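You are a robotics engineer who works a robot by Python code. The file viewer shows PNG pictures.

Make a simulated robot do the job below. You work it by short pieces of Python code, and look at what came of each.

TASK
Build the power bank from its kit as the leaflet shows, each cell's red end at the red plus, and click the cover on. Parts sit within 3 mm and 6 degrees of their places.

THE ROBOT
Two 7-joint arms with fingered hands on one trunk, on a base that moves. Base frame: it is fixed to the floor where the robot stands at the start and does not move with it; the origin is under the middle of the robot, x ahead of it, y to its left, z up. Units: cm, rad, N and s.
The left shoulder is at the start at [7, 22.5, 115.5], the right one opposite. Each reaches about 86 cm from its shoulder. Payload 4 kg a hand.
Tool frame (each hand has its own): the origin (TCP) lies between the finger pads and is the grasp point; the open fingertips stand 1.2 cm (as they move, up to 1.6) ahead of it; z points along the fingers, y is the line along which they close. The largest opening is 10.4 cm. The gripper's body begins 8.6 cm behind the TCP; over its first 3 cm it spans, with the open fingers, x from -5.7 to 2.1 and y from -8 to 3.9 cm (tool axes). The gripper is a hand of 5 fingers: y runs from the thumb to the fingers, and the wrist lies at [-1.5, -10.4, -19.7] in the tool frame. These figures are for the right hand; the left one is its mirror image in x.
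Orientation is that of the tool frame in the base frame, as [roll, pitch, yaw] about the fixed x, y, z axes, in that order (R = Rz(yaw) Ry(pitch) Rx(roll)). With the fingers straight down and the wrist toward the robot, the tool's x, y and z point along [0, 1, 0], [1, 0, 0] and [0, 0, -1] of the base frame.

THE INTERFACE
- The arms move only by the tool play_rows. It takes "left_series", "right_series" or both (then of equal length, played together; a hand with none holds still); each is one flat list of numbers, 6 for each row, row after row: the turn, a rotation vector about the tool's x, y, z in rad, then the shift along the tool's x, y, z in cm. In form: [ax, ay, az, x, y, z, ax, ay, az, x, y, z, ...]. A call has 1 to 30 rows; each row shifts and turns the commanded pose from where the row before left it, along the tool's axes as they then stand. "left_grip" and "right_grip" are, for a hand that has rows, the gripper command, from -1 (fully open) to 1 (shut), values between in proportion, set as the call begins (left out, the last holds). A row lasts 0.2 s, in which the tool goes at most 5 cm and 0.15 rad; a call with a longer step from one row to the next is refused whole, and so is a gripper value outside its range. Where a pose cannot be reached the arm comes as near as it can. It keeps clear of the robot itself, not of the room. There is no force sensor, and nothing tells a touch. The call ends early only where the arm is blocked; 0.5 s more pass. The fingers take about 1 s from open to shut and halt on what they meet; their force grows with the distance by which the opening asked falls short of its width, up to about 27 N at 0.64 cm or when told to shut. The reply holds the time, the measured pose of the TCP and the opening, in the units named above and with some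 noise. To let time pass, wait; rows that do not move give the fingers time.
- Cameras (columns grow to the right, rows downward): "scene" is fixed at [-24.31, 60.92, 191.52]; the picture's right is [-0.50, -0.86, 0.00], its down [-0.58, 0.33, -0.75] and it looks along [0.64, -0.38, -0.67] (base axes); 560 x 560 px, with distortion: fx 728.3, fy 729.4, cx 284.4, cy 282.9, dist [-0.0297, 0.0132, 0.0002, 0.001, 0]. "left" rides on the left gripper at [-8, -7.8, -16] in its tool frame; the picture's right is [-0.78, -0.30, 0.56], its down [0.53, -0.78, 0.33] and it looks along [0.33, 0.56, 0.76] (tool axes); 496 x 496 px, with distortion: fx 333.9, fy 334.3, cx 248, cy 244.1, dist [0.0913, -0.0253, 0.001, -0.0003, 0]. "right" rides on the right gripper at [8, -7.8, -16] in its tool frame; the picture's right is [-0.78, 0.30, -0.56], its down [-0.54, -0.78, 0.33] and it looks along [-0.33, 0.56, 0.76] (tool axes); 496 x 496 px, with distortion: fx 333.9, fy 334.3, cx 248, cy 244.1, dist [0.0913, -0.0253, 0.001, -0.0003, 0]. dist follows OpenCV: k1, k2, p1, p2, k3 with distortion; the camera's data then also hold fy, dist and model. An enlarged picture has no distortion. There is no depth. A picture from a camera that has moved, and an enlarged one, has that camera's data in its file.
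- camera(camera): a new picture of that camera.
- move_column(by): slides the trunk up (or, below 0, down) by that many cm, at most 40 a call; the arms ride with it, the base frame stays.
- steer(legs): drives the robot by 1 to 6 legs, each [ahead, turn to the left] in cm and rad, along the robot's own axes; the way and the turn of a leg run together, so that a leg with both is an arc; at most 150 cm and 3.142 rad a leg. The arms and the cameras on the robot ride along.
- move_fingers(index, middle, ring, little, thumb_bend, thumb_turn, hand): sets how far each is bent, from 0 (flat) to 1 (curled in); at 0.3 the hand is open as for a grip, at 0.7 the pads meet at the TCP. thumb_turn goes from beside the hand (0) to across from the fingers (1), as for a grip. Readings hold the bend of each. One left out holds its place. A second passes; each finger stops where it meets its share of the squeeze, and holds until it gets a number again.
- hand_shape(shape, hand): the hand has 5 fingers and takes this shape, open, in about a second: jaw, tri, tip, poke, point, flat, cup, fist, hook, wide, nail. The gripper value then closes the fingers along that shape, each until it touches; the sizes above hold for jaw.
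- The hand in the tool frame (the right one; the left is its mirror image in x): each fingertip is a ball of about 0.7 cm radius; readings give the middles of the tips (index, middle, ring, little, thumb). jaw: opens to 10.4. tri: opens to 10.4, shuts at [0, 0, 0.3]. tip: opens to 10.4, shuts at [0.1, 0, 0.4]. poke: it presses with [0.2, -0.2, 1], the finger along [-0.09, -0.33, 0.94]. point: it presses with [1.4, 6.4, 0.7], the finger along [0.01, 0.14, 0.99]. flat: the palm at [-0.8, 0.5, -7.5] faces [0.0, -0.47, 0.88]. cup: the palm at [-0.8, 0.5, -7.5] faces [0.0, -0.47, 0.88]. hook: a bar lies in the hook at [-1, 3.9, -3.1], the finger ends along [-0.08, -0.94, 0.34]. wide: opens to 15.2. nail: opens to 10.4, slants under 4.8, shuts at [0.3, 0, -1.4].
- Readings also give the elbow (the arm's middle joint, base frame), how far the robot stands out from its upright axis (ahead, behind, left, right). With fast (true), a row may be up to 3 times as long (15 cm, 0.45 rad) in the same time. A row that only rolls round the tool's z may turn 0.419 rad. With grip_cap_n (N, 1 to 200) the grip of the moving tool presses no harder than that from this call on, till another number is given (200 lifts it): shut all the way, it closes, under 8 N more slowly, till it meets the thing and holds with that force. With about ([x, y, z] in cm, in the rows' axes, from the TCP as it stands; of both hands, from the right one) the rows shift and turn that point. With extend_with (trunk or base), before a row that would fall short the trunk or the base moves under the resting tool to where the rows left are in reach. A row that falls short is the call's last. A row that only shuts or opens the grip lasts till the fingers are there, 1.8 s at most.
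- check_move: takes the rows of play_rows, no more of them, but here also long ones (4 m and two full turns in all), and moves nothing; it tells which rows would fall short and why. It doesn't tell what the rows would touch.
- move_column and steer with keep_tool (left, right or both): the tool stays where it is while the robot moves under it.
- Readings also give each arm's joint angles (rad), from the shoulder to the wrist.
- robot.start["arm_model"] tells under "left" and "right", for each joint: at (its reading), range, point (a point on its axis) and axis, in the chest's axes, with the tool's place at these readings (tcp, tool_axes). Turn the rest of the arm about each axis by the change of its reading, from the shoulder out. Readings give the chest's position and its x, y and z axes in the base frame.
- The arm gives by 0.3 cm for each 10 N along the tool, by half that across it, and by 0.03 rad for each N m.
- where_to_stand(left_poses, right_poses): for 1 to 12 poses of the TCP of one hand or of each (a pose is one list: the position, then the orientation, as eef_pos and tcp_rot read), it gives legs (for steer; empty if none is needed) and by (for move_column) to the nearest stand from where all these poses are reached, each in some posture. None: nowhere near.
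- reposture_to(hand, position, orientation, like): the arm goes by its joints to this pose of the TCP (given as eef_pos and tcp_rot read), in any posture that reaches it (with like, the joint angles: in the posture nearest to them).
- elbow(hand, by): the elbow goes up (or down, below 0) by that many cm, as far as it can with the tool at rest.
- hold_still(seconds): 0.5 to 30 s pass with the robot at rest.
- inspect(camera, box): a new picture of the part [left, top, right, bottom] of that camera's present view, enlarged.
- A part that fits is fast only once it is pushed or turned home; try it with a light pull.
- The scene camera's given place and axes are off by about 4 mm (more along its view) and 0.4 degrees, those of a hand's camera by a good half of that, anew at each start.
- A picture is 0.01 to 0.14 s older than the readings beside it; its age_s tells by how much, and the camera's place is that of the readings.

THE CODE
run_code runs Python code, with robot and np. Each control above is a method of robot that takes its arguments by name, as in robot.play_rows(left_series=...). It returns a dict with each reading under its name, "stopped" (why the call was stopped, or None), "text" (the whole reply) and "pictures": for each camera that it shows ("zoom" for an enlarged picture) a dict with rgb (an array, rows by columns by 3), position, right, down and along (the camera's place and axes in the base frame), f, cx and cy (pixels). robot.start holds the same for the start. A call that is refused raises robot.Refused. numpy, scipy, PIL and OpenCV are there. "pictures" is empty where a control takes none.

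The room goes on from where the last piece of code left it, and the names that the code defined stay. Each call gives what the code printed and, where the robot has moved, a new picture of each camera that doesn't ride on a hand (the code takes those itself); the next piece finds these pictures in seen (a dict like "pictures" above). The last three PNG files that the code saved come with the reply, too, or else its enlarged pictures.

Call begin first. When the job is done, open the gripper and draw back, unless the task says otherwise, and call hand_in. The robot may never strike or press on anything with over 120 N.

Request:
begin()

```text
The code runs in /workdir/runs/start0.
clock: 0.0
left_eef_pos: [43.31, 26.73, 99.57]
left_tcp_rot: [-3.141, 0.0, 1.57]
left_width: 10.38
left_shape: jaw
left_bend: [0.3, 0.3, 0.3, 0.3, 0.3, 0.97]
left_fingertips: [[-0.52, 5.88, 0.34], [1.09, 5.88, 0.46], [2.76, 6.06, -0.04], [4.31, 5.74, -1.9], [-0.01, -5.86, 0.18]]
left_joint angles: [0.548, 0.752, -0.117, 2.407, 0.822, -2.005, 0.672]
left_elbow: [21.42, 44.99, 95.74]
right_eef_pos: [47.4, -6.09, 107.83]
right_tcp_rot: [3.141, -0.002, 1.572]
right_width: 10.39
right_shape: jaw
right_bend: [0.3, 0.3, 0.3, 0.3, 0.3, 0.97]
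right_fingertips: [[0.53, 5.8, 0.32], [-1.05, 5.85, 0.42], [-2.82, 5.86, 0.04], [-4.27, 5.71, -1.92], [-0.02, -5.85, 0.19]]
right_joint angles: [1.604, 0.51, -1.192, 2.093, -2.018, 1.861, -1.73]
right_elbow: [36.63, -36.9, 117.18]
trunk travel left (down, up): [-65.0, 29.0]
robot x, y, heading: [-0.17, 0.03, 0.0]
stands out: [55.1, 27.0, 52.8, 44.1]
chest position: [-0.09, 0.06, 115.42]
chest axes: [[1.0, 0.0, -0.0002], [0.0, 1.0, -0.0001], [0.0002, 0.0001, 1.0]]
at 0 s; pictures: scene
```

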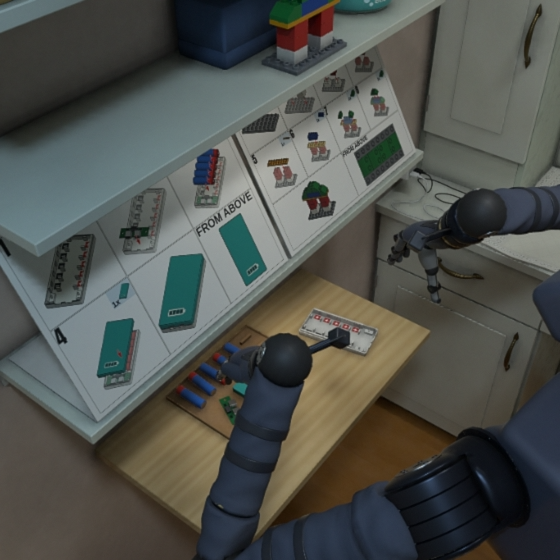

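```python
from PIL import Image
import json
def save(p,name):
    Image.fromarray(np.asarray(p['rgb']).astype(np.uint8)).save(name)
print({k:v for k,v in robot.start.items() if k not in('pictures','text')})
r=robot.inspect(camera='scene',box=[0,130,290,420]); save(r['pictures']['zoom'],'a.png')
print({k:v for k,v in r['pictures']['zoom'].items() if k!='rgb'}, r['pictures']['zoom']['rgb'].shape)
r=robot.camera(camera='left'); save(r['pictures']['left'],'b.png')
r=robot.camera(camera='right'); save(r['pictures']['right'],'c.png')
print({k:v for k,v in r['pictures']['right'].items() if k!='rgb'})
```

```text
{'stopped': None, 'clock': 0.0, 'left_eef_pos': [43.31, 26.73, 99.57], 'left_tcp_rot': [-3.141, 0.0, 1.57], 'left_width': 10.38, 'left_shape': 'jaw', 'left_bend': [0.3, 0.3, 0.3, 0.3, 0.3, 0.97], 'left_fingertips': [[-0.52, 5.88, 0.34], [1.09, 5.88, 0.46], [2.76, 6.06, -0.04], [4.31, 5.74, -1.9], [-0.01, -5.86, 0.18]], 'left_joint angles': [0.548, 0.752, -0.117, 2.407, 0.822, -2.005, 0.672], 'left_elbow': [21.42, 44.99, 95.74], 'right_eef_pos': [47.4, -6.09, 107.83], 'right_tcp_rot': [3.141, -0.002, 1.572], 'right_width': 10.39, 'right_shape': 'jaw', 'right_bend': [0.3, 0.3, 0.3, 0.3, 0.3, 0.97], 'right_fingertips': [[0.53, 5.8, 0.32], [-1.05, 5.85, 0.42], [-2.82, 5.86, 0.04], [-4.27, 5.71, -1.92], [-0.02, -5.85, 0.19]], 'right_joint angles': [1.604, 0.51, -1.192, 2.093, -2.018, 1.861, -1.73], 'right_elbow': [36.63, -36.9, 117.18], 'trunk travel left (down, up)': [-65.0, 29.0], 'robot x, y, heading': [-0.17, 0.03, 0.0], 'stands out': [55.1, 27.0, 52.8, 44.1], 'chest position': [-0.09, 0.06, 115.42], 'chest axes': [[1.0, 0.0, -0.0002], [0.0, 1.0, -0.0001], [0.0002, 0.0001, 1.0]], 'arm_model': {'left': {'at': [0.54734, 0.75294, -0.11606, 2.40751, 0.82205, -2.00538, 0.67143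], 'range': [[-1.15192, 2.96706], [-0.40143, 2.56563], [-2.56563, 2.56563], [0.03491, 2.51327], [-2.86234, 2.86234], [-2.00713, 2.00713], [-3.00197, 3.00197]], 'point': [[6.98, 15.49, 0.01], [6.98, 22.49, 0.01], [10.74, 29.26, -6.16], [21.3, 44.89, -19.65], [26.24, 40.08, -12.24], [32.85, 28.18, 3.85], [36.16, 28.18, -0.54]], 'axis': [[0.0, -1.0, -0.0001], [0.8538, 0.0, 0.5206], [-0.3799, -0.6838, 0.623], [0.2546, -0.7248, -0.6402], [-0.3138, 0.5643, -0.7636], [-0.4967, -0.7829, -0.3745], [-0.6019, -0.0001, 0.7986]], 'slides': [False, False, False, False, False, False, False], 'tcp': [43.3, 26.69, -15.87], 'tool_axes': [[-0.0001, 1.0, 0.0001], [1.0, 0.0001, 0.0001], [0.0001, 0.0001, -1.0]]}, 'right': {'at': [1.60483, 0.51051, -1.19189, 2.09248, -2.01708, 1.86122, -1.72892], 'range': [[-1.15192, 2.96706], [-0.40143, 2.56563], [-2.56563, 2.56563], [0.03491, 2.51327], [-2.86234, 2.86234], [-2.00713, 2.00713], [-3.00197, 3.00197]], 'point': [[6.98, -15.51, 0.01], [6.98, -22.51, 0.01], [15.61, -27.35, 0.3], [36.64, -37.01, 1.76], [38.07, -27.66, 5.36], [36.97, -7.72, 12.09], [40.28, -7.72, 7.7]], 'axis': [[0.0, -1.0, -0.0001], [0.0342, 0.0001, -0.9994], [0.872, -0.4886, 0.0298], [-0.2124, -0.3229, 0.9223], [-0.0522, 0.9462, 0.3192], [-0.7885, 0.1571, -0.5946], [0.6021, -0.0001, -0.7984]], 'slides': [False, False, False, False, False, False, False], 'tcp': [47.42, -6.22, -7.63], 'tool_axes': [[-0.0002, 1.0, -0.0003], [1.0, 0.0002, 0.0003], [0.0003, -0.0003, -1.0]]}}}
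{'position': array([-24.31,  60.92, 191.52]), 'right': array([-0.5029, -0.8644,  0.    ]), 'down': array([-0.5755,  0.3348, -0.7461]), 'along': array([ 0.6449, -0.3752, -0.6658]), 'f': 1397.3, 'cx': 549.2, 'cy': 295.2, 'age_s': 0.067} (560, 560, 3)
{'position': array([ 39.73,   1.78, 123.74]), 'right': array([ 0.2963, -0.776 ,  0.5568]), 'down': array([-0.7769, -0.5349, -0.332 ]), 'along': array([ 0.5556, -0.3342, -0.7614]), 'f': 333.9, 'cx': 248.0, 'cy': 244.1, 'fy': 334.3, 'dist': array([ 0.0913, -0.0253,  0.001 , -0.0003,  0.    ]), 'model': 'radial', 'age_s': 0.016}
at 0 s; pictures: a.png, b.png, c.png
```

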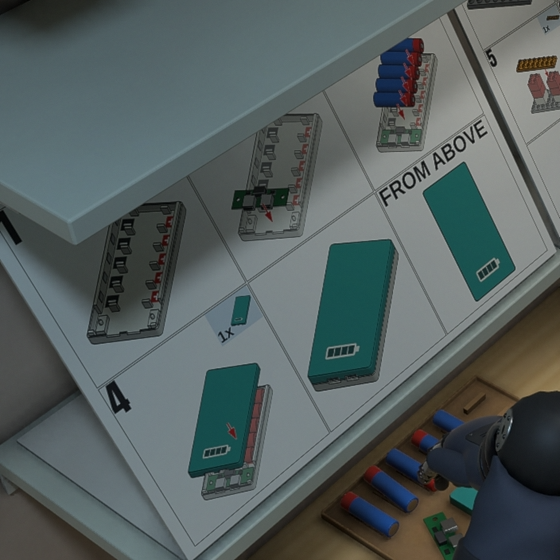

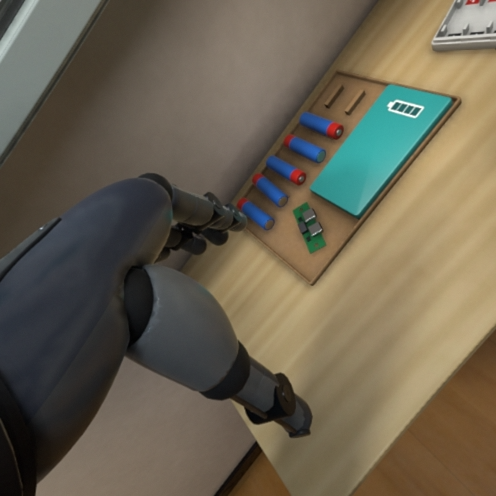

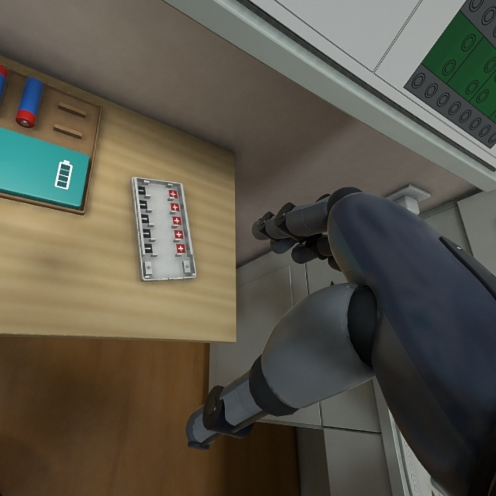

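```python
r=robot.inspect(camera='scene',box=[25,215,125,315]); save(r['pictures']['zoom'],'a.png')
r=robot.inspect(camera='scene',box=[95,165,195,265]); save(r['pictures']['zoom'],'b.png')
r=robot.inspect(camera='scene',box=[165,125,265,225]); save(r['pictures']['zoom'],'c.png')
```

```text
at 0 s; pictures: a.png, b.png, c.png
```

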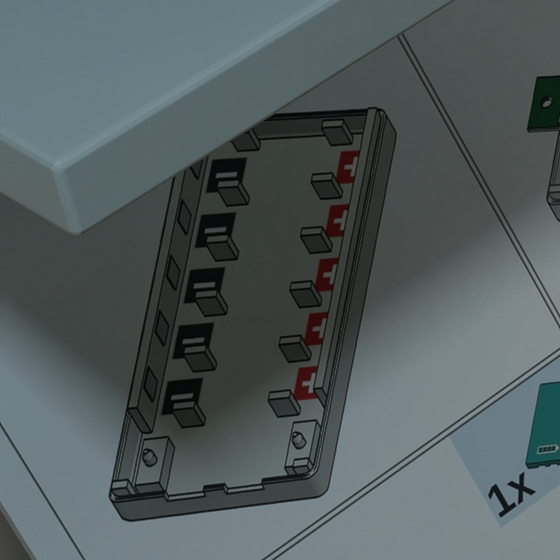

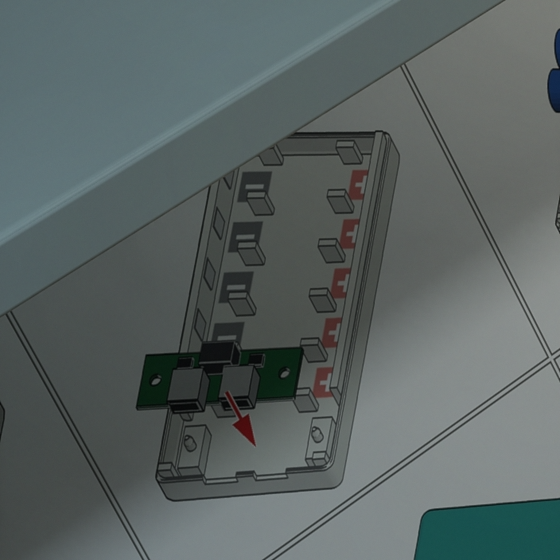

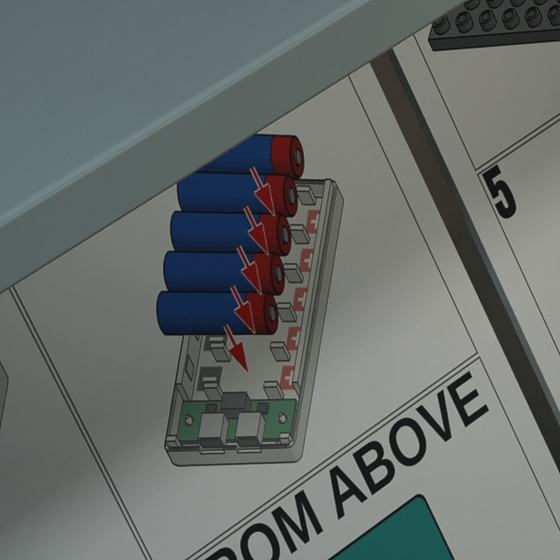

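```python
r=robot.inspect(camera='scene',box=[60,280,180,400]); save(r['pictures']['zoom'],'a.png')
r=robot.inspect(camera='right',box=[105,165,225,285]); save(r['pictures']['zoom'],'b.png')
r=robot.inspect(camera='left',box=[230,55,470,295]); save(r['pictures']['zoom'],'c.png')
```

```text
at 0 s; pictures: a.png, b.png, c.png
```

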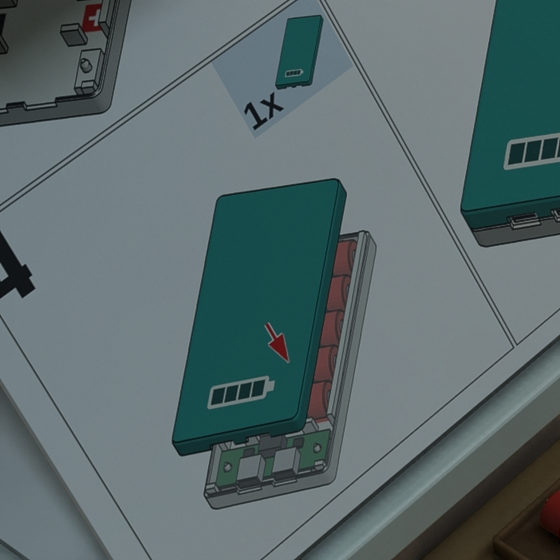

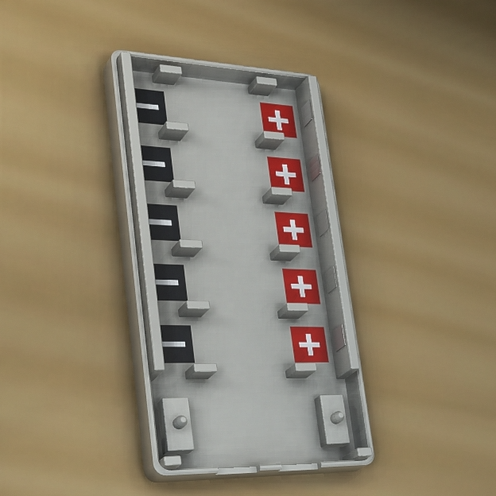

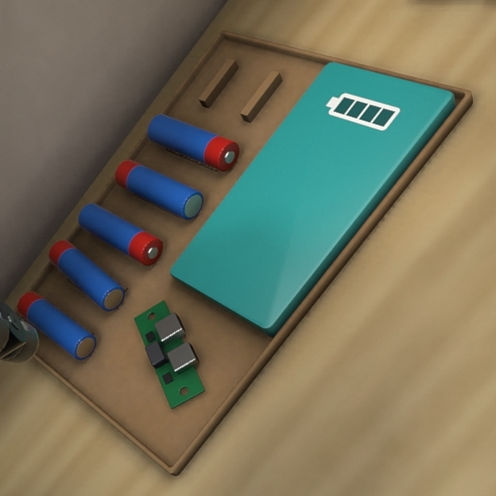

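```python
import cv2
from scipy.spatial.transform import Rotation as Rot
np.set_printoptions(precision=2,suppress=True,linewidth=160)
def K(p): return np.array([[p['f'],0,p['cx']],[0,p.get('fy',p['f']),p['cy']],[0,0,1.]])
def D(p): return np.array(p['dist'],float) if 'dist' in p else np.zeros(5)
def Rc(p):
    M=np.array([p['right'],p['down'],p['along']],float).T
    u,s,vt=np.linalg.svd(M); return u@vt
def ray(p,uv):
    n=cv2.undistortPoints(np.array([[uv]],float),K(p),D(p))[0,0]
    d=Rc(p)@np.array([n[0],n[1],1]); return np.array(p['position'],float),d/np.linalg.norm(d)
def onz(p,uv,z):
    o,d=ray(p,uv); return o+d*(z-o[2])/d[2]
def proj(p,X):
    X=np.atleast_2d(np.array(X,float)); c=(X-np.array(p['position']))@Rc(p)
    return cv2.projectPoints(c,np.zeros(3),np.zeros(3),K(p),D(p))[0][:,0]
def tri(*obs):
    A=np.zeros((3,3));b=np.zeros(3);rs=[]
    for p,uv in obs:
        o,d=ray(p,uv);M=np.eye(3)-np.outer(d,d);A+=M;b+=M@o;rs.append((o,M))
    X=np.linalg.solve(A,b)
    return X,np.array([np.linalg.norm(M@(X-o)) for o,M in rs])
def cam(c,name=None):
    p=robot.camera(camera=c)['pictures'][c]
    if name: save(p,name)
    return p
def zoom(c,box,name=None):
    p=robot.inspect(camera=c,box=[int(b) for b in box])['pictures']['zoom']
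    if name: save(p,name)
    return p
S0=cam('scene');L0=cam('left');R0=cam('right')
zs=zoom('scene',[285,275,405,395],'a.png')
zr=zoom('right',[105,165,225,285])
zl=zoom('left',[230,55,470,295])
zs2=zoom('scene',[150,310,290,450],'b.png')
zr2=zoom('right',[0,50,170,220],'c.png')
```

```text
at 0 s; pictures: a.png, b.png, c.png
```

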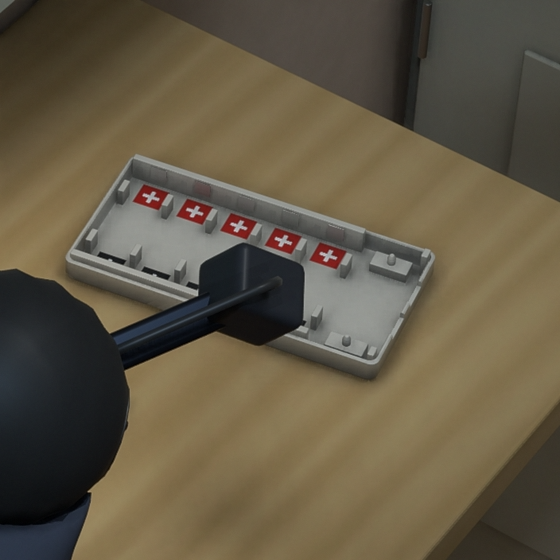

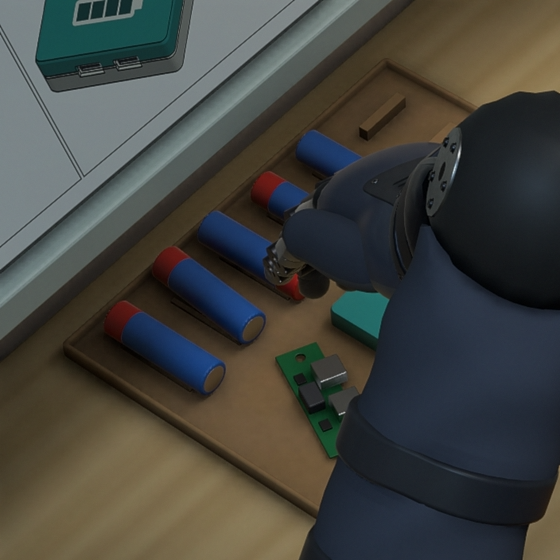

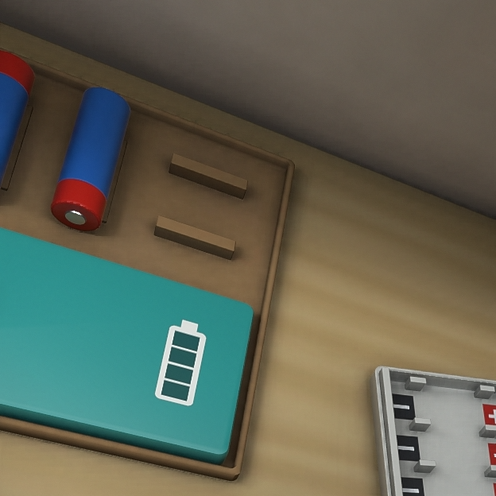

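```python
for a,b in [((151,196),(278,120)),((195,211),(286,174)),((239,226),(293,229)),((283,241),(301,286)),((329,256),(309,344)),((391,257),(338,417)),((346,340),(181,421))]:
    print(tri((zs,a),(zr,b)))
print('tray')
print(tri((zs2,(387,60)),(zl,(222,33)),(zr2,(293,161))))
print(tri((zl,(471,94)),(zr2,(238,474))))
print('table corner',tri((S0,(431,330)),(R0,(236,341))), tri((S0,(310,271)),(R0,(235,151))))
z=tri((S0,(431,330)),(R0,(236,341)))[0][2]
for uv in [(97,452),(250,545),(431,330)]: print(onz(S0,uv,z))
for uv in [(175,473),(222,33),(471,94)]: print(onz(zl,uv,z+1))
print(onz(zs2,(65,345),z+1))
```

```text
(array([70.84, -2.52, 80.08]), array([0.39, 0.39]))
(array([69.1 , -3.82, 79.94]), array([0.41, 0.41]))
(array([67.32, -5.08, 79.83]), array([0.42, 0.42]))
(array([65.62, -6.4 , 79.6 ]), array([0.41, 0.41]))
(array([63.81, -7.71, 79.5 ]), array([0.43, 0.43]))
(array([61.68, -9.69, 80.18]), array([0.35, 0.35]))
(array([58.56, -5.01, 80.04]), array([0.38, 0.38]))
tray
(array([75.9 , 12.28, 81.12]), array([0.66, 0.31, 0.38]))
(array([60.6 ,  5.58, 80.94]), array([0.1, 0.1]))
table corner (array([ 56.37, -22.62,  77.96]), array([0.38, 0.38])) (array([80.5 , -6.54, 85.3 ]), array([1., 1.]))
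[62.4  50.92 77.96]
[31.72 35.   77.96]
[ 56.24 -23.    77.96]
[51.93 28.87 78.96]
[78.92 11.95 78.96]
[62.15  4.86 78.96]
[67.38 34.67 78.96]
at 0 s; pictures: none, as the robot has not moved
```

```python
def plane(p,a,b):
    o,d1=ray(p,a);_,d2=ray(p,b);n=np.cross(d1,d2);n/=np.linalg.norm(n);return n,n@o
def line2(pl1,pl2):
    d=np.cross(pl1[0],pl2[0]);d/=np.linalg.norm(d)
    x=np.linalg.solve(np.array([pl1[0],pl2[0],d]),[pl1[1],pl2[1],0]);return x,d
def hitplane(p,uv,pl):
    o,d=ray(p,uv);return o+d*(pl[1]-pl[0]@o)/(pl[0]@d)
pr=plane(R0,(200,0),(495,187))
for uv in [(95,443),(250,310),(422,160)]: print(hitplane(S0,uv,pr))
pl=plane(L0,(0,167),(108,0))
for uv in [(95,443),(250,310),(422,160)]: print(hitplane(S0,uv,pl))
print(line2(pr,pl))
for n,p in (('a',S0),('b',L0),('c',R0)):
    im=Image.fromarray(p['rgb']).resize((p['rgb'].shape[1]*2,p['rgb'].shape[0]*2),Image.LANCZOS); im.save(n+'.png')
```

```text
[ 35.86  53.9  114.61]
[ 47.62  25.15 114.45]
[ 68.91 -24.85 113.72]
[ 38.14  53.64 111.7 ]
[ 50.08  23.92 111.82]
[ 71.12 -26.89 111.88]
(array([ 55.78,  22.31, 110.66]), array([ 0.36, -0.93,  0.01]))
at 0 s; pictures: a.png, b.png, c.png
```

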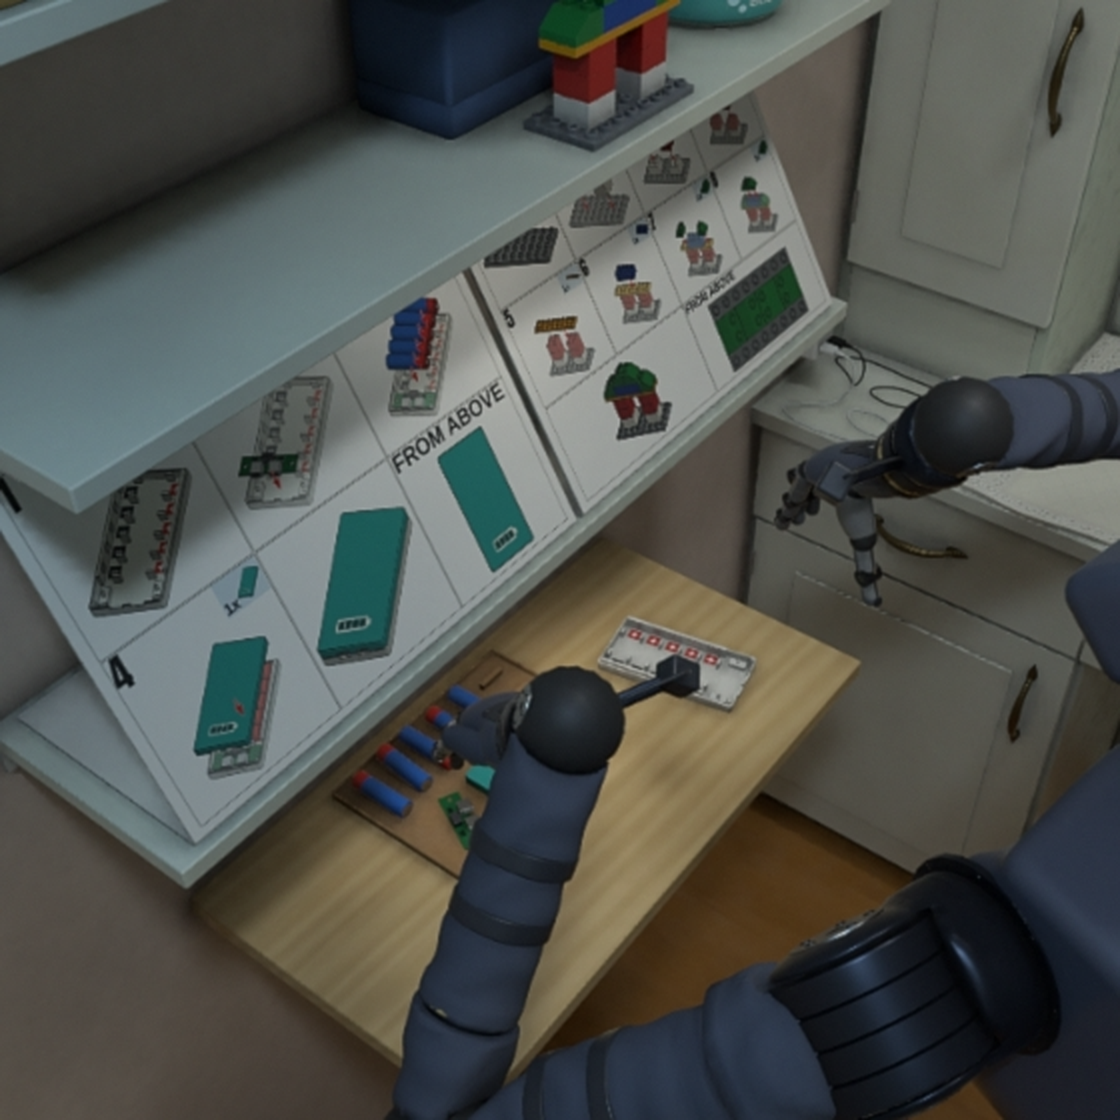

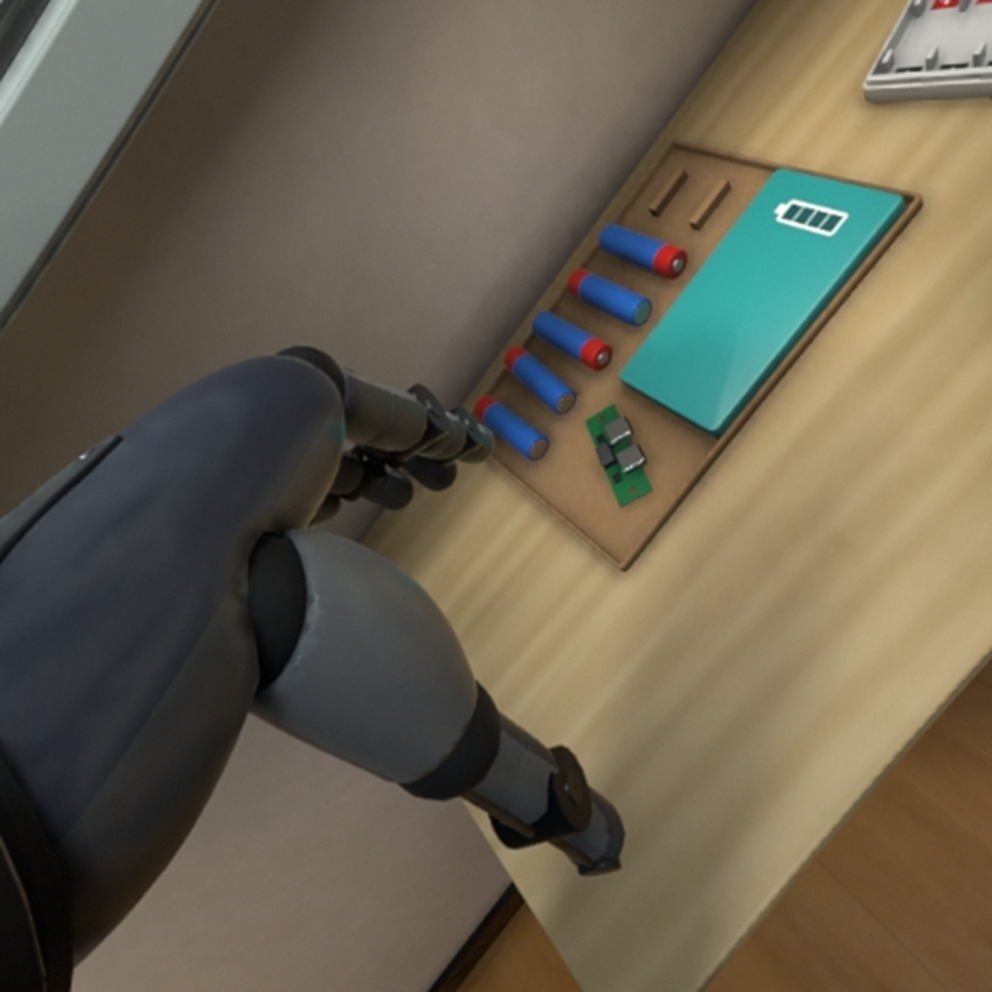

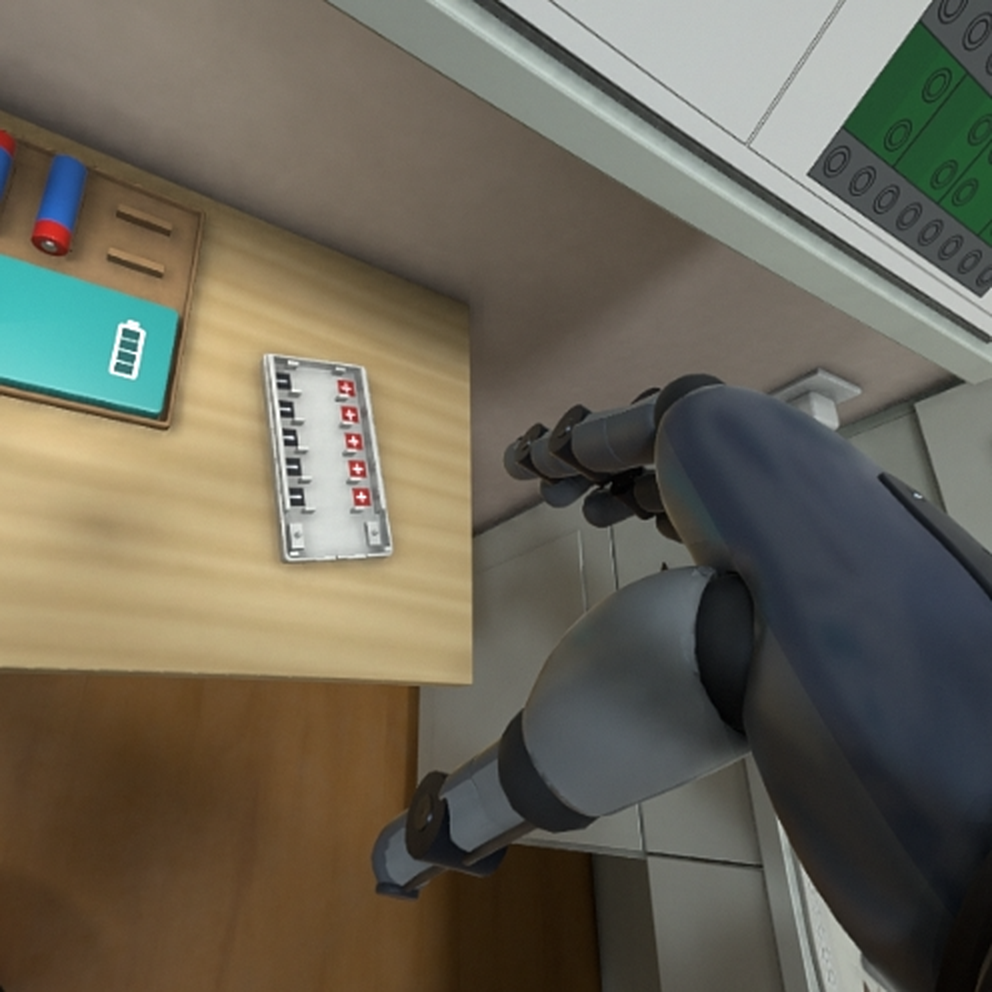

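```python
pr=plane(R0,(165,0),(485,191)); pl=plane(L0,(0,167),(108,0)); ps=plane(S0,(94,443),(421,159))
print(line2(pr,ps)); print(line2(pl,ps))
for uv in [(94,443),(250,308),(421,159)]: print(hitplane(S0,uv,pr),hitplane(S0,uv,pl))
# table back edge, front edge at z=79.8
for z in (79,80):
  print(z,'back',[onz(R0,uv,z) for uv in [(0,55),(235,151)]],[onz(L0,uv,z) for uv in [(378,0),(185,265)]])
  print('front',[onz(R0,uv,z) for uv in [(0,333),(236,341)]],[onz(L0,uv,z) for uv in [(495,325),(350,495)]])
  print('tray',[onz(L0,uv,z+1) for uv in [(337,72),(461,98),(312,285)]],[onz(R0,uv,z+1) for uv in [(101,106),(83,214)]])
```

```text
(array([ 51.46,  20.7 , 112.3 ]), array([-0.39,  0.92,  0.01]))
(array([ 51.58,  21.48, 111.71]), array([-0.38,  0.92, -0.  ]))
[ 37.51  53.83 112.58] [ 38.23  53.75 111.66]
[ 49.91  23.99 112.42] [ 50.56  23.67 111.73]
[ 71.5  -26.93 111.89] [ 71.65 -27.06 111.77]
79 back [array([74.79, 24.67, 79.  ]), array([88.88, -8.33, 79.  ])] [array([84.66,  2.36, 79.  ]), array([66.01, 46.56, 79.  ])]
front [array([45.05,  4.72, 79.  ]), array([ 56.15, -21.71,  79.  ])] [array([40.4 , 16.02, 79.  ]), array([32.73, 34.28, 79.  ])]
tray [array([77.4 , 12.16, 80.  ]), array([61.41,  5.19, 80.  ]), array([51.38, 28.64, 80.  ])] [array([77.15, 12.55, 80.  ]), array([60.73,  5.66, 80.  ])]
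80 back [array([74.01, 24.16, 80.  ]), array([87.78, -8.1 , 80.  ])] [array([83.32,  2.81, 80.  ]), array([65.17, 45.81, 80.  ])]
front [array([44.93,  4.65, 80.  ]), array([ 55.78, -21.19,  80.  ])] [array([40.26, 16.1 , 80.  ]), array([32.8 , 33.85, 80.  ])]
tray [array([76.23, 12.34, 81.  ]), array([60.69,  5.57, 81.  ]), array([50.94, 28.36, 81.  ])] [array([76.3, 12.3, 81. ]), array([60.25,  5.57, 81.  ])]
at 0 s; pictures: none, as the robot has not moved
```

```python
import time
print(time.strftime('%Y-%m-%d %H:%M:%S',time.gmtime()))
TH=np.radians(22.7)
RT=Rot.from_euler('z',TH).as_matrix()   # table frame (u to wall, v left) -> base
def T2B(p): return RT@np.array(p,float)
def B2T(p): return RT.T@np.array(p,float)
RD=np.array([[0,1,0],[1,0,0],[0,0,-1.]]).T
def Rtool(yaw,pitch=0,roll=0):
    # yaw (deg, table frame) of closing axis; pitch about tool x, roll about tool y
    return RT@Rot.from_euler('z',yaw,degrees=True).as_matrix()@RD@Rot.from_euler('x',pitch,degrees=True).as_matrix()@Rot.from_euler('y',roll,degrees=True).as_matrix()
def pose(r,h): return np.array(r[h+'_eef_pos'],float),Rot.from_euler('xyz',r[h+'_tcp_rot']).as_matrix()
t=time.time()
rs=[robot.camera(camera='right') for i in range(8)]
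print(time.time()-t, rs[0].keys())
for r in rs: print(r['clock'],r['right_eef_pos'],r['right_tcp_rot'],r['pictures']['right']['position'],r['pictures']['right']['along'].round(4).tolist())
print(rs[0]['text'])
```

```text
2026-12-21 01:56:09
13.565579414367676 dict_keys(['stopped', 'text', 'taken', 'pictures'])
Traceback (most recent call last):
  File "code8", line 16, in <module>
    for r in rs: print(r['clock'],r['right_eef_pos'],r['right_tcp_rot'],r['pictures']['right']['position'],r['pictures']['right']['along'].round(4).tolist())
                       ~^^^^^^^^^
KeyError: 'clock'
at 0 s; pictures: none, as the robot has not moved
```

```python
for r in rs: print(r['pictures']['right']['position'],r['pictures']['right']['along'].round(4).tolist())
print(rs[0]['text'], rs[0]['taken'])
for i in range(3):
    r=robot.hold_still(seconds=0.5); print(r['clock'],r['right_eef_pos'],r['right_tcp_rot'],r['right_width'],r['left_eef_pos'])
print(r['text'])
r=robot.check_move(right_series=[0,0,0,0,0,10]); print(r)
```

```text
[ 39.73   1.78 123.74] [0.5556, -0.3342, -0.7614]
[ 39.73   1.78 123.74] [0.5556, -0.3342, -0.7614]
[ 39.73   1.78 123.74] [0.5556, -0.3342, -0.7614]
[ 39.73   1.78 123.74] [0.5556, -0.3342, -0.7614]
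[ 39.73   1.78 123.74] [0.5556, -0.3342, -0.7614]
[ 39.73   1.78 123.74] [0.5556, -0.3342, -0.7614]
[ 39.73   1.78 123.74] [0.5556, -0.3342, -0.7614]
[ 39.73   1.78 123.74] [0.5556, -0.3342, -0.7614]
taken 
0.5 [47.4, -6.09, 107.84] [3.141, -0.002, 1.572] 10.39 [43.31, 26.73, 99.57]
1.0 [47.4, -6.09, 107.83] [3.141, -0.002, 1.572] 10.39 [43.31, 26.73, 99.57]
1.5 [47.4, -6.09, 107.83] [3.141, -0.002, 1.572] 10.39 [43.31, 26.73, 99.57]
clock: 1.5
left_eef_pos: [43.31, 26.73, 99.57]
left_tcp_rot: [-3.141, 0.0, 1.57]
left_width: 10.38
left_shape: jaw
left_bend: [0.3, 0.3, 0.3, 0.3, 0.3, 0.97]
left_fingertips: [[-0.52, 5.88, 0.34], [1.09, 5.88, 0.46], [2.76, 6.06, -0.04], [4.31, 5.74, -1.9], [-0.01, -5.86, 0.18]]
left_joint angles: [0.548, 0.752, -0.117, 2.407, 0.822, -2.005, 0.672]
left_elbow: [21.42, 44.99, 95.74]
right_eef_pos: [47.4, -6.09, 107.83]
right_tcp_rot: [3.141, -0.002, 1.572]
right_width: 10.39
right_shape: jaw
right_bend: [0.3, 0.3, 0.3, 0.3, 0.3, 0.97]
right_fingertips: [[0.53, 5.8, 0.32], [-1.05, 5.85, 0.42], [-2.82, 5.86, 0.04], [-4.27, 5.71, -1.92], [-0.02, -5.85, 0.19]]
right_joint angles: [1.604, 0.51, -1.192, 2.093, -2.018, 1.861, -1.73]
right_elbow: [36.73, -37.15, 117.23]
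trunk travel left (down, up): [-65.0, 29.0]
robot x, y, heading: [-0.17, 0.03, 0.0]
stands out: [55.1, 27.0, 52.8, 44.1]
chest position: [-0.09, 0.06, 115.42]
chest axes: [[1.0, 0.0, -0.0002], [0.0, 1.0, -0.0001], [0.0002, 0.0001, 1.0]]
{'stopped': None, 'text': 'every row is in reach\nright fingertips at the last pose, as now bent (base frame): [[53.2, -5.6, 97.6], [53.3, -7.3, 97.5], [53.3, -9.0, 97.9], [53.1, -10.5, 99.8], [41.5, -6.2, 97.7]]', 'every row is in reach': '', 'right fingertips at the last pose, as now bent (base frame)': [[53.2, -5.6, 97.6], [53.3, -7.3, 97.5], [53.3, -9.0, 97.9], [53.1, -10.5, 99.8], [41.5, -6.2, 97.7]], 'pictures': {}}
at 2 s; pictures: scene
```

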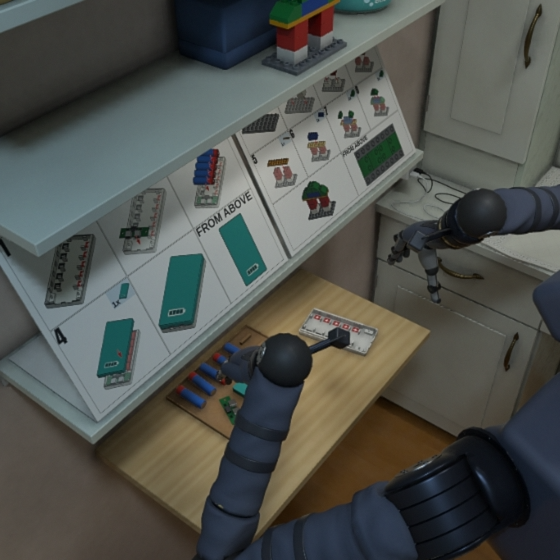

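```python
from scipy.optimize import least_squares
AM=robot.start['arm_model']
last=r=robot.hold_still(seconds=0.5)
def chest(r): return np.array(r['chest position'],float),np.array(r['chest axes'],float).T
def fk(h,q,ch):
    m=AM[h];R=np.eye(3);t=np.zeros(3);pts=[]
    for i in range(7):
        p=np.array(m['point'][i]);a=np.array(m['axis'][i]);a=a/np.linalg.norm(a)
        pts.append(R@p+t)
        Ri=Rot.from_rotvec(a*(q[i]-m['at'][i])).as_matrix()
        t=t+R@(p-Ri@p);R=R@Ri
    tcp=R@np.array(m['tcp'])+t;Rt=R@np.array(m['tool_axes']).T
    c,C=ch
    return c+C@tcp,C@Rt,np.array([c+C@p for p in pts])
for h in('left','right'):
    p,R,pts=fk(h,r[h+'_joint angles'],chest(r));print(p,pose(r,h)[0]);print(pts)
def status(r=None,hs=('left','right')):
    r=r or last
    for h in hs:
        p,R=pose(r,h);_,_,pts=fk(h,r[h+'_joint angles'],chest(r))
        Rr=RT.T@R
        print(h,'tcp',B2T(p),'yaw %.1f'%np.degrees(np.arctan2(Rr[1,1],Rr[0,1])),'z',Rr[:,2].round(3).tolist(),'w',r[h+'_width'],'wrist',B2T(pts[5]),'elbow',B2T(pts[3]),'q',r[h+'_joint angles'])
    print('base',r['robot x, y, heading'],'chest',B2T(r['chest position']),'stopped',r['stopped'],'t',r['clock'])
status()
CMD={h:pose(last,h) for h in('left','right')}
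def mkrows(p0,R0,p1,R1,step=2.5,astep=0.1,n=None):
    rv=Rot.from_matrix(R0.T@R1).as_rotvec()
    if n is None: n=max(1,int(np.ceil(max(np.linalg.norm(p1-p0)/step,np.linalg.norm(rv)/astep))))
    rows=[];R=R0.copy()
    for i in range(n):
        rows.append(list(rv/n)+list(R.T@(p1-p0)/n));R=R@Rot.from_rotvec(rv/n).as_matrix()
    return rows
def flat(rows): return [float(x) for r in rows for x in r]
def check(h,*targets):
    p0,R0=CMD[h];rows=[]
    for p,R in targets:
        p=T2B(p);rows+=mkrows(p0,R0,p,R,8,0.3);p0,R0=p,R
    return robot.check_move(**{h+'_series':flat(rows)})['text']
def go(h,p=None,R=None,grip=None,step=2.5,astep=0.1,base=False,**kw):
    global last
    p0,R0=CMD[h]
    p1=p0 if p is None else (np.array(p,float) if base else T2B(p)); R1=R0 if R is None else R
    rows=mkrows(p0,R0,p1,R1,step,astep)
    for i in range(0,len(rows),30):
        a={h+'_series':flat(rows[i:i+30])}
        if grip is not None:a[h+'_grip']=float(grip)
        last=robot.play_rows(**a,**kw)
        if last['stopped']:
            print('STOPPED',last['stopped']);CMD[h]=pose(last,h);return last
    CMD[h]=(p1,R1)
    return last
def err(h):
    p,R=pose(last,h);return B2T(p-CMD[h][0]),np.degrees(RT.T@Rot.from_matrix(R@CMD[h][1].T).as_rotvec())
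print(check('right',([40,-28,90],Rtool(0))))
print(check('left',([42,10,90],Rtool(0))))
```

```text
[43.23 26.7  99.54] [43.31 26.73 99.57]
[[  6.89  15.55 115.43]
 [  6.89  22.55 115.43]
 [ 10.66  29.31 109.25]
 [ 21.23  44.92  95.75]
 [ 26.17  40.12 103.16]
 [ 32.78  28.22 119.26]
 [ 36.09  28.21 114.87]]
[ 47.32  -6.14 107.76] [ 47.4   -6.09 107.83]
[[  6.89 -15.45 115.43]
 [  6.89 -22.45 115.43]
 [ 15.52 -27.29 115.71]
 [ 36.56 -36.93 117.16]
 [ 37.98 -27.58 120.75]
 [ 36.87  -7.64 127.48]
 [ 40.18  -7.64 123.09]]
left tcp [50.27  7.95 99.57] yaw -22.7 z [-0.001, 0.0, -1.0] w 10.38 wrist [ 41.13  13.38 119.26] elbow [36.92 33.25 95.75] q [0.548, 0.752, -0.117, 2.407, 0.822, -2.005, 0.672]
right tcp [ 41.38 -23.91 107.83] yaw -22.6 z [0.001, 0.002, -1.0] w 10.39 wrist [ 31.06 -21.28 127.48] elbow [ 19.47 -48.18 117.16] q [1.604, 0.51, -1.192, 2.093, -2.018, 1.861, -1.73]
base [-0.17, 0.03, 0.0] chest [ -0.06   0.09 115.42] stopped None t 2.0
every row is in reach
right fingertips at the last pose, as now bent (base frame): [[52.9, -7.8, 89.7], [53.6, -9.3, 89.6], [54.3, -10.9, 90.0], [54.7, -12.3, 91.9], [42.3, -12.8, 89.8]]
left hand would fall short: row 1, 2 (row 1: joint 4 at its end (1 is at the shoulder); short by 2.6 cm and 0.087 rad; the last pose is in reach with the trunk moved by 10.0 cm; with extend_with the robot looks for a place from which the rows are in reach)
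left fingertips at the last pose, as now bent (base frame): [[40.5, 27.1, 89.7], [39.9, 28.7, 89.6], [39.3, 30.3, 90.0], [38.5, 31.6, 91.9], [29.4, 23.1, 89.8]]
at 2 s; pictures: scene
```

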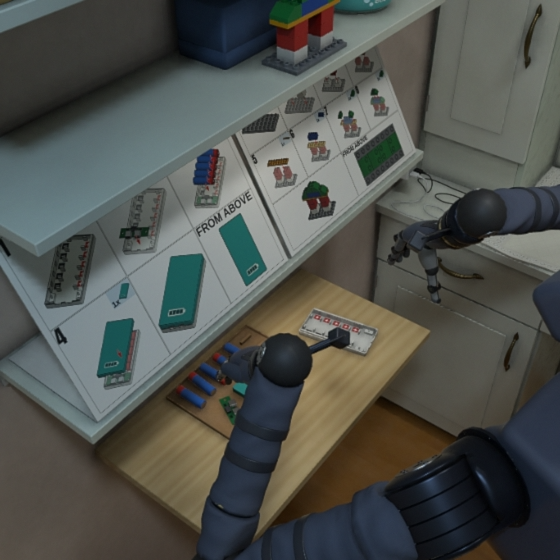

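```python
tg=([40,-14,120],Rtool(30,-55))
print(check('right',tg))
go('right',*tg);status();print(err('right'))
p=cam('right','a.png')
```

```text
every row is in reach
right fingertips at the last pose, as now bent (base frame): [[44.0, 5.7, 124.6], [45.5, 4.7, 124.6], [46.6, 3.4, 124.8], [46.8, 1.2, 125.8], [40.4, -0.1, 115.1]]
left tcp [50.28  7.93 99.56] yaw -22.7 z [-0.001, 0.0, -1.0] w 10.38 wrist [ 41.12  13.38 119.24] elbow [36.91 33.28 95.77] q [0.548, 0.754, -0.117, 2.407, 0.824, -2.005, 0.672]
right tcp [ 39.96 -14.09 119.92] yaw 30.4 z [0.709, 0.406, -0.577] w 10.39 wrist [ 21.52 -26.36 122.7 ] elbow [ 11.06 -53.38 111.52] q [1.368, 0.801, -1.031, 2.464, -2.595, 0.796, -2.049]
base [-0.17, 0.03, 0.0] chest [ -0.07   0.06 115.39] stopped None t 5.2
(array([-0.04, -0.09, -0.08]), array([-0.37,  0.07,  0.02]))
at 5 s; pictures: scene, a.png
```

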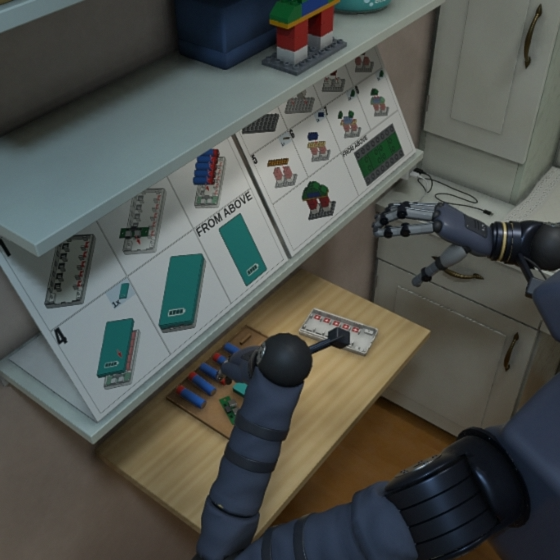

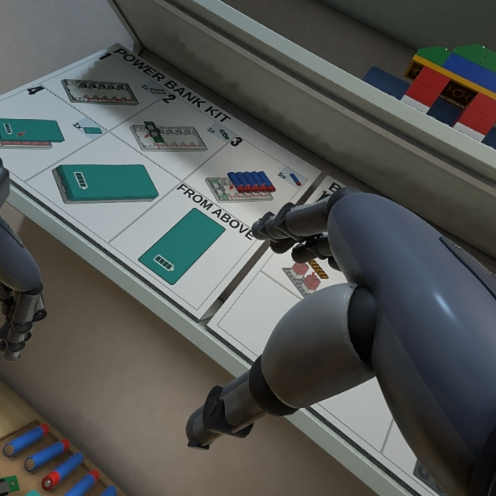

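```python
zoom('right',[40,30,200,190],'a.png');zoom('right',[170,90,330,250],'b.png');zoom('right',[0,70,190,260],'c.png');
```

```text
at 5 s; pictures: a.png, b.png, c.png
```

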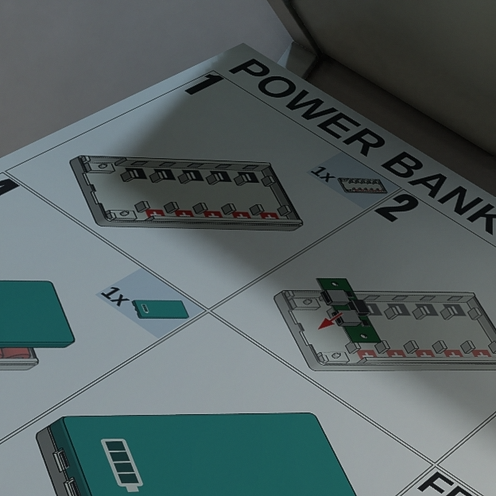

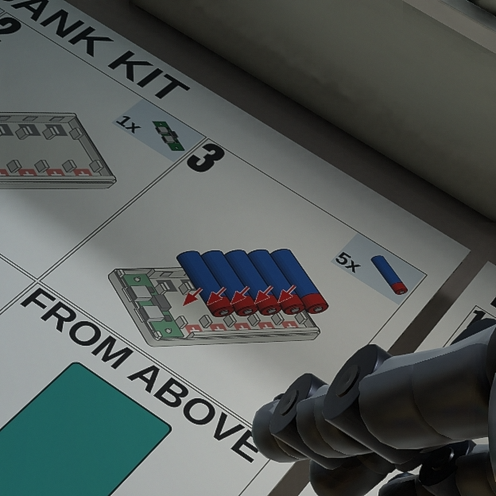

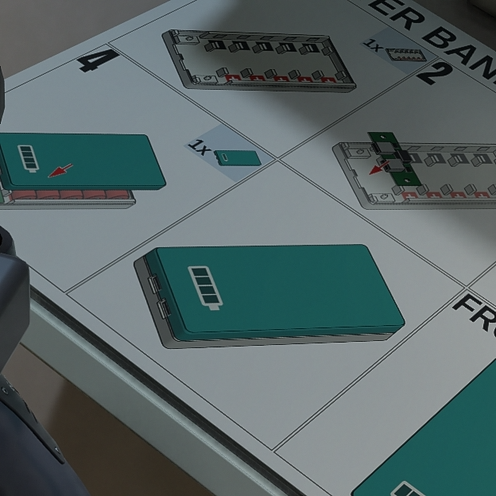

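```python
tg=(B2T([36,-24,98]),Rtool(-22.7))
print(check('right',tg))
tl=(B2T([37,34,95]),Rtool(-22.7))
print(check('left',tl))
tl2=(B2T([39,34,94]),Rtool(-22.7,-10))
print(check('left',tl2))
```

```text
right hand would fall short: row 1, 2, 3, 4, 5 (row 1: joint 4 at its end (1 is at the shoulder); short by 4.7 cm and 0.175 rad; the last pose is in reach with the trunk moved by -15.0 cm; with extend_with the robot looks for a place from which the rows are in reach)
right fingertips at the last pose, as now bent (base frame): [[41.8, -23.5, 97.8], [41.9, -25.2, 97.7], [41.9, -26.9, 98.1], [41.7, -28.4, 100.0], [30.1, -24.1, 97.9]]
every row is in reach
left fingertips at the last pose, as now bent (base frame): [[42.8, 33.4, 94.7], [42.9, 35.1, 94.6], [43.0, 36.8, 95.0], [42.7, 38.3, 96.9], [31.1, 33.9, 94.8]]
left hand would fall short: row 2 (row 2: joint 4 at its end (1 is at the shoulder); short by 4.1 cm and 0.087 rad; the last pose is in reach with the trunk moved by 5.0 cm; with extend_with the robot looks for a place from which the rows are in reach)
left fingertips at the last pose, as now bent (base frame): [[44.8, 33.4, 94.7], [44.9, 35.1, 94.7], [44.9, 36.8, 95.1], [44.3, 38.3, 96.9], [33.2, 33.9, 92.8]]
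at 5 s; pictures: scene
```

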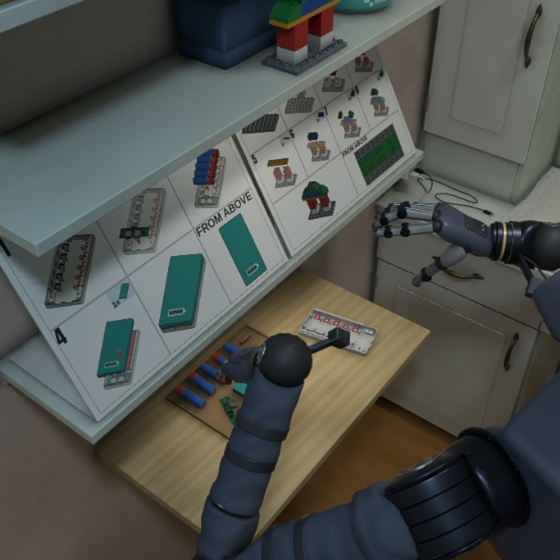

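```python
t1=([42,-23,108],Rtool(-15));t2=(B2T([46,-20,95]),Rtool(-22.7))
c=check('right',t1,t2);print(c)
if c.startswith('every'):
    go('right',*t1);go('right',*t2)
go('left',*tl)
status();print(err('right'),err('left'))
```

```text
every row is in reach
right fingertips at the last pose, as now bent (base frame): [[51.8, -19.6, 94.8], [51.9, -21.3, 94.7], [51.9, -23.0, 95.1], [51.7, -24.5, 97.0], [40.1, -20.2, 94.9]]
left tcp [47.65 16.17 95.34] yaw -22.7 z [-0.001, -0.002, -1.0] w 10.38 wrist [ 38.47  21.69 115.02] elbow [25.59 43.57 97.12] q [-0.108, 0.963, 0.4, 2.513, 0.967, -1.674, 0.565]
right tcp [ 34.61 -36.45  95.29] yaw -22.6 z [-0.001, -0.001, -1.0] w 10.39 wrist [ 24.19 -33.79 114.83] elbow [  2.58 -55.93 112.09] q [1.354, 1.077, -1.351, 2.349, -2.238, 1.461, -1.876]
base [-0.17, 0.03, 0.0] chest [ -0.04   0.06 115.41] stopped None t 11.8
(array([-0.1 , -0.25,  0.29]), array([-0.04,  0.05,  0.07])) (array([ 0.4 , -0.91,  0.34]), array([-0.09,  0.08, -0.05]))
at 12 s; pictures: scene
```

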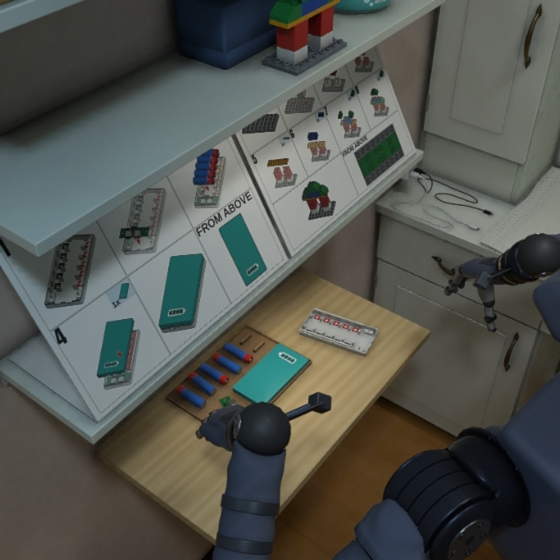

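```python
a=B2T(onz(S0,(382,398),0));b=B2T(onz(S0,(455,435),0));print(a,b)
n=RT@np.array([0,1.,0]);pl=(n,a[1])
for uv in [(377,205),(555,280),(425,130),(520,165)]: print(B2T(hitplane(S0,uv,pl)))
cam('right','a.png');cam('left','b.png');
```

```text
[ 69.46 -79.11   0.  ] [ 42.82 -80.24   0.  ]
[ 78.87 -79.11  75.11]
[ 28.31 -79.11  74.84]
[ 67.94 -79.11 102.04]
[ 43.43 -79.11 101.61]
at 12 s; pictures: a.png, b.png
```

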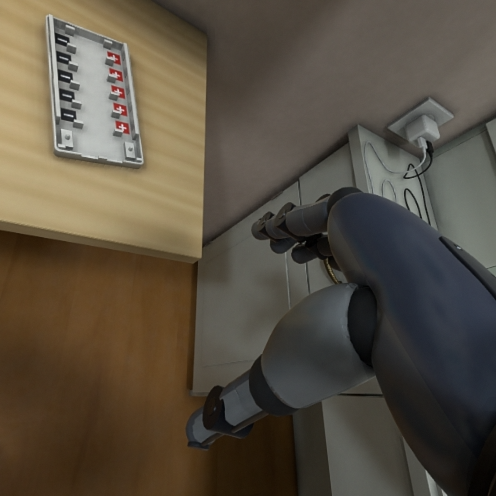

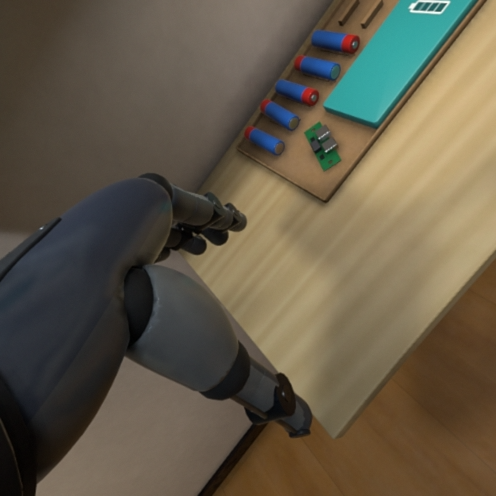

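```python
last=robot.move_column(by=-7);status()
last=robot.steer(legs=[[11.4,0],[0,0.396]]);status();print(last['stands out'])
CMD={h:pose(last,h) for h in('left','right')}
cam('right','a.png');cam('left','b.png');
```

```text
left tcp [47.54 16.2  88.53] yaw -22.7 z [-0.001, 0.0, -1.0] w 10.38 wrist [ 38.51  21.59 108.32] elbow [25.67 43.71 90.69] q [-0.112, 0.974, 0.398, 2.513, 0.969, -1.667, 0.574]
right tcp [ 34.41 -36.44  88.27] yaw -22.6 z [-0.001, -0.001, -1.0] w 10.39 wrist [ 24.27 -33.73 108.11] elbow [  2.76 -55.97 105.42] q [1.358, 1.073, -1.356, 2.349, -2.239, 1.459, -1.874]
base [-0.17, 0.03, 0.0] chest [ -0.01   0.   108.68] stopped None t 13.2
left tcp [48.07 28.98 88.52] yaw -0.2 z [-0.001, -0.001, -1.0] w 10.38 wrist [ 37.51  30.45 108.21] elbow [17.07 45.85 90.61] q [-0.117, 0.97, 0.4, 2.513, 0.963, -1.663, 0.571]
right tcp [ 56.15 -24.72  88.12] yaw -0.1 z [-0.001, 0.001, -1.0] w 10.39 wrist [ 45.64 -26.23 107.97] elbow [ 34.19 -54.99 105.34] q [1.354, 1.077, -1.356, 2.349, -2.241, 1.457, -1.874]
base [11.09, -0.16, 0.394] chest [ 10.26  -4.3  108.68] stopped None t 15.7
[53.5, 27.0, 58.2, 57.3]
at 16 s; pictures: scene, a.png, b.png
```

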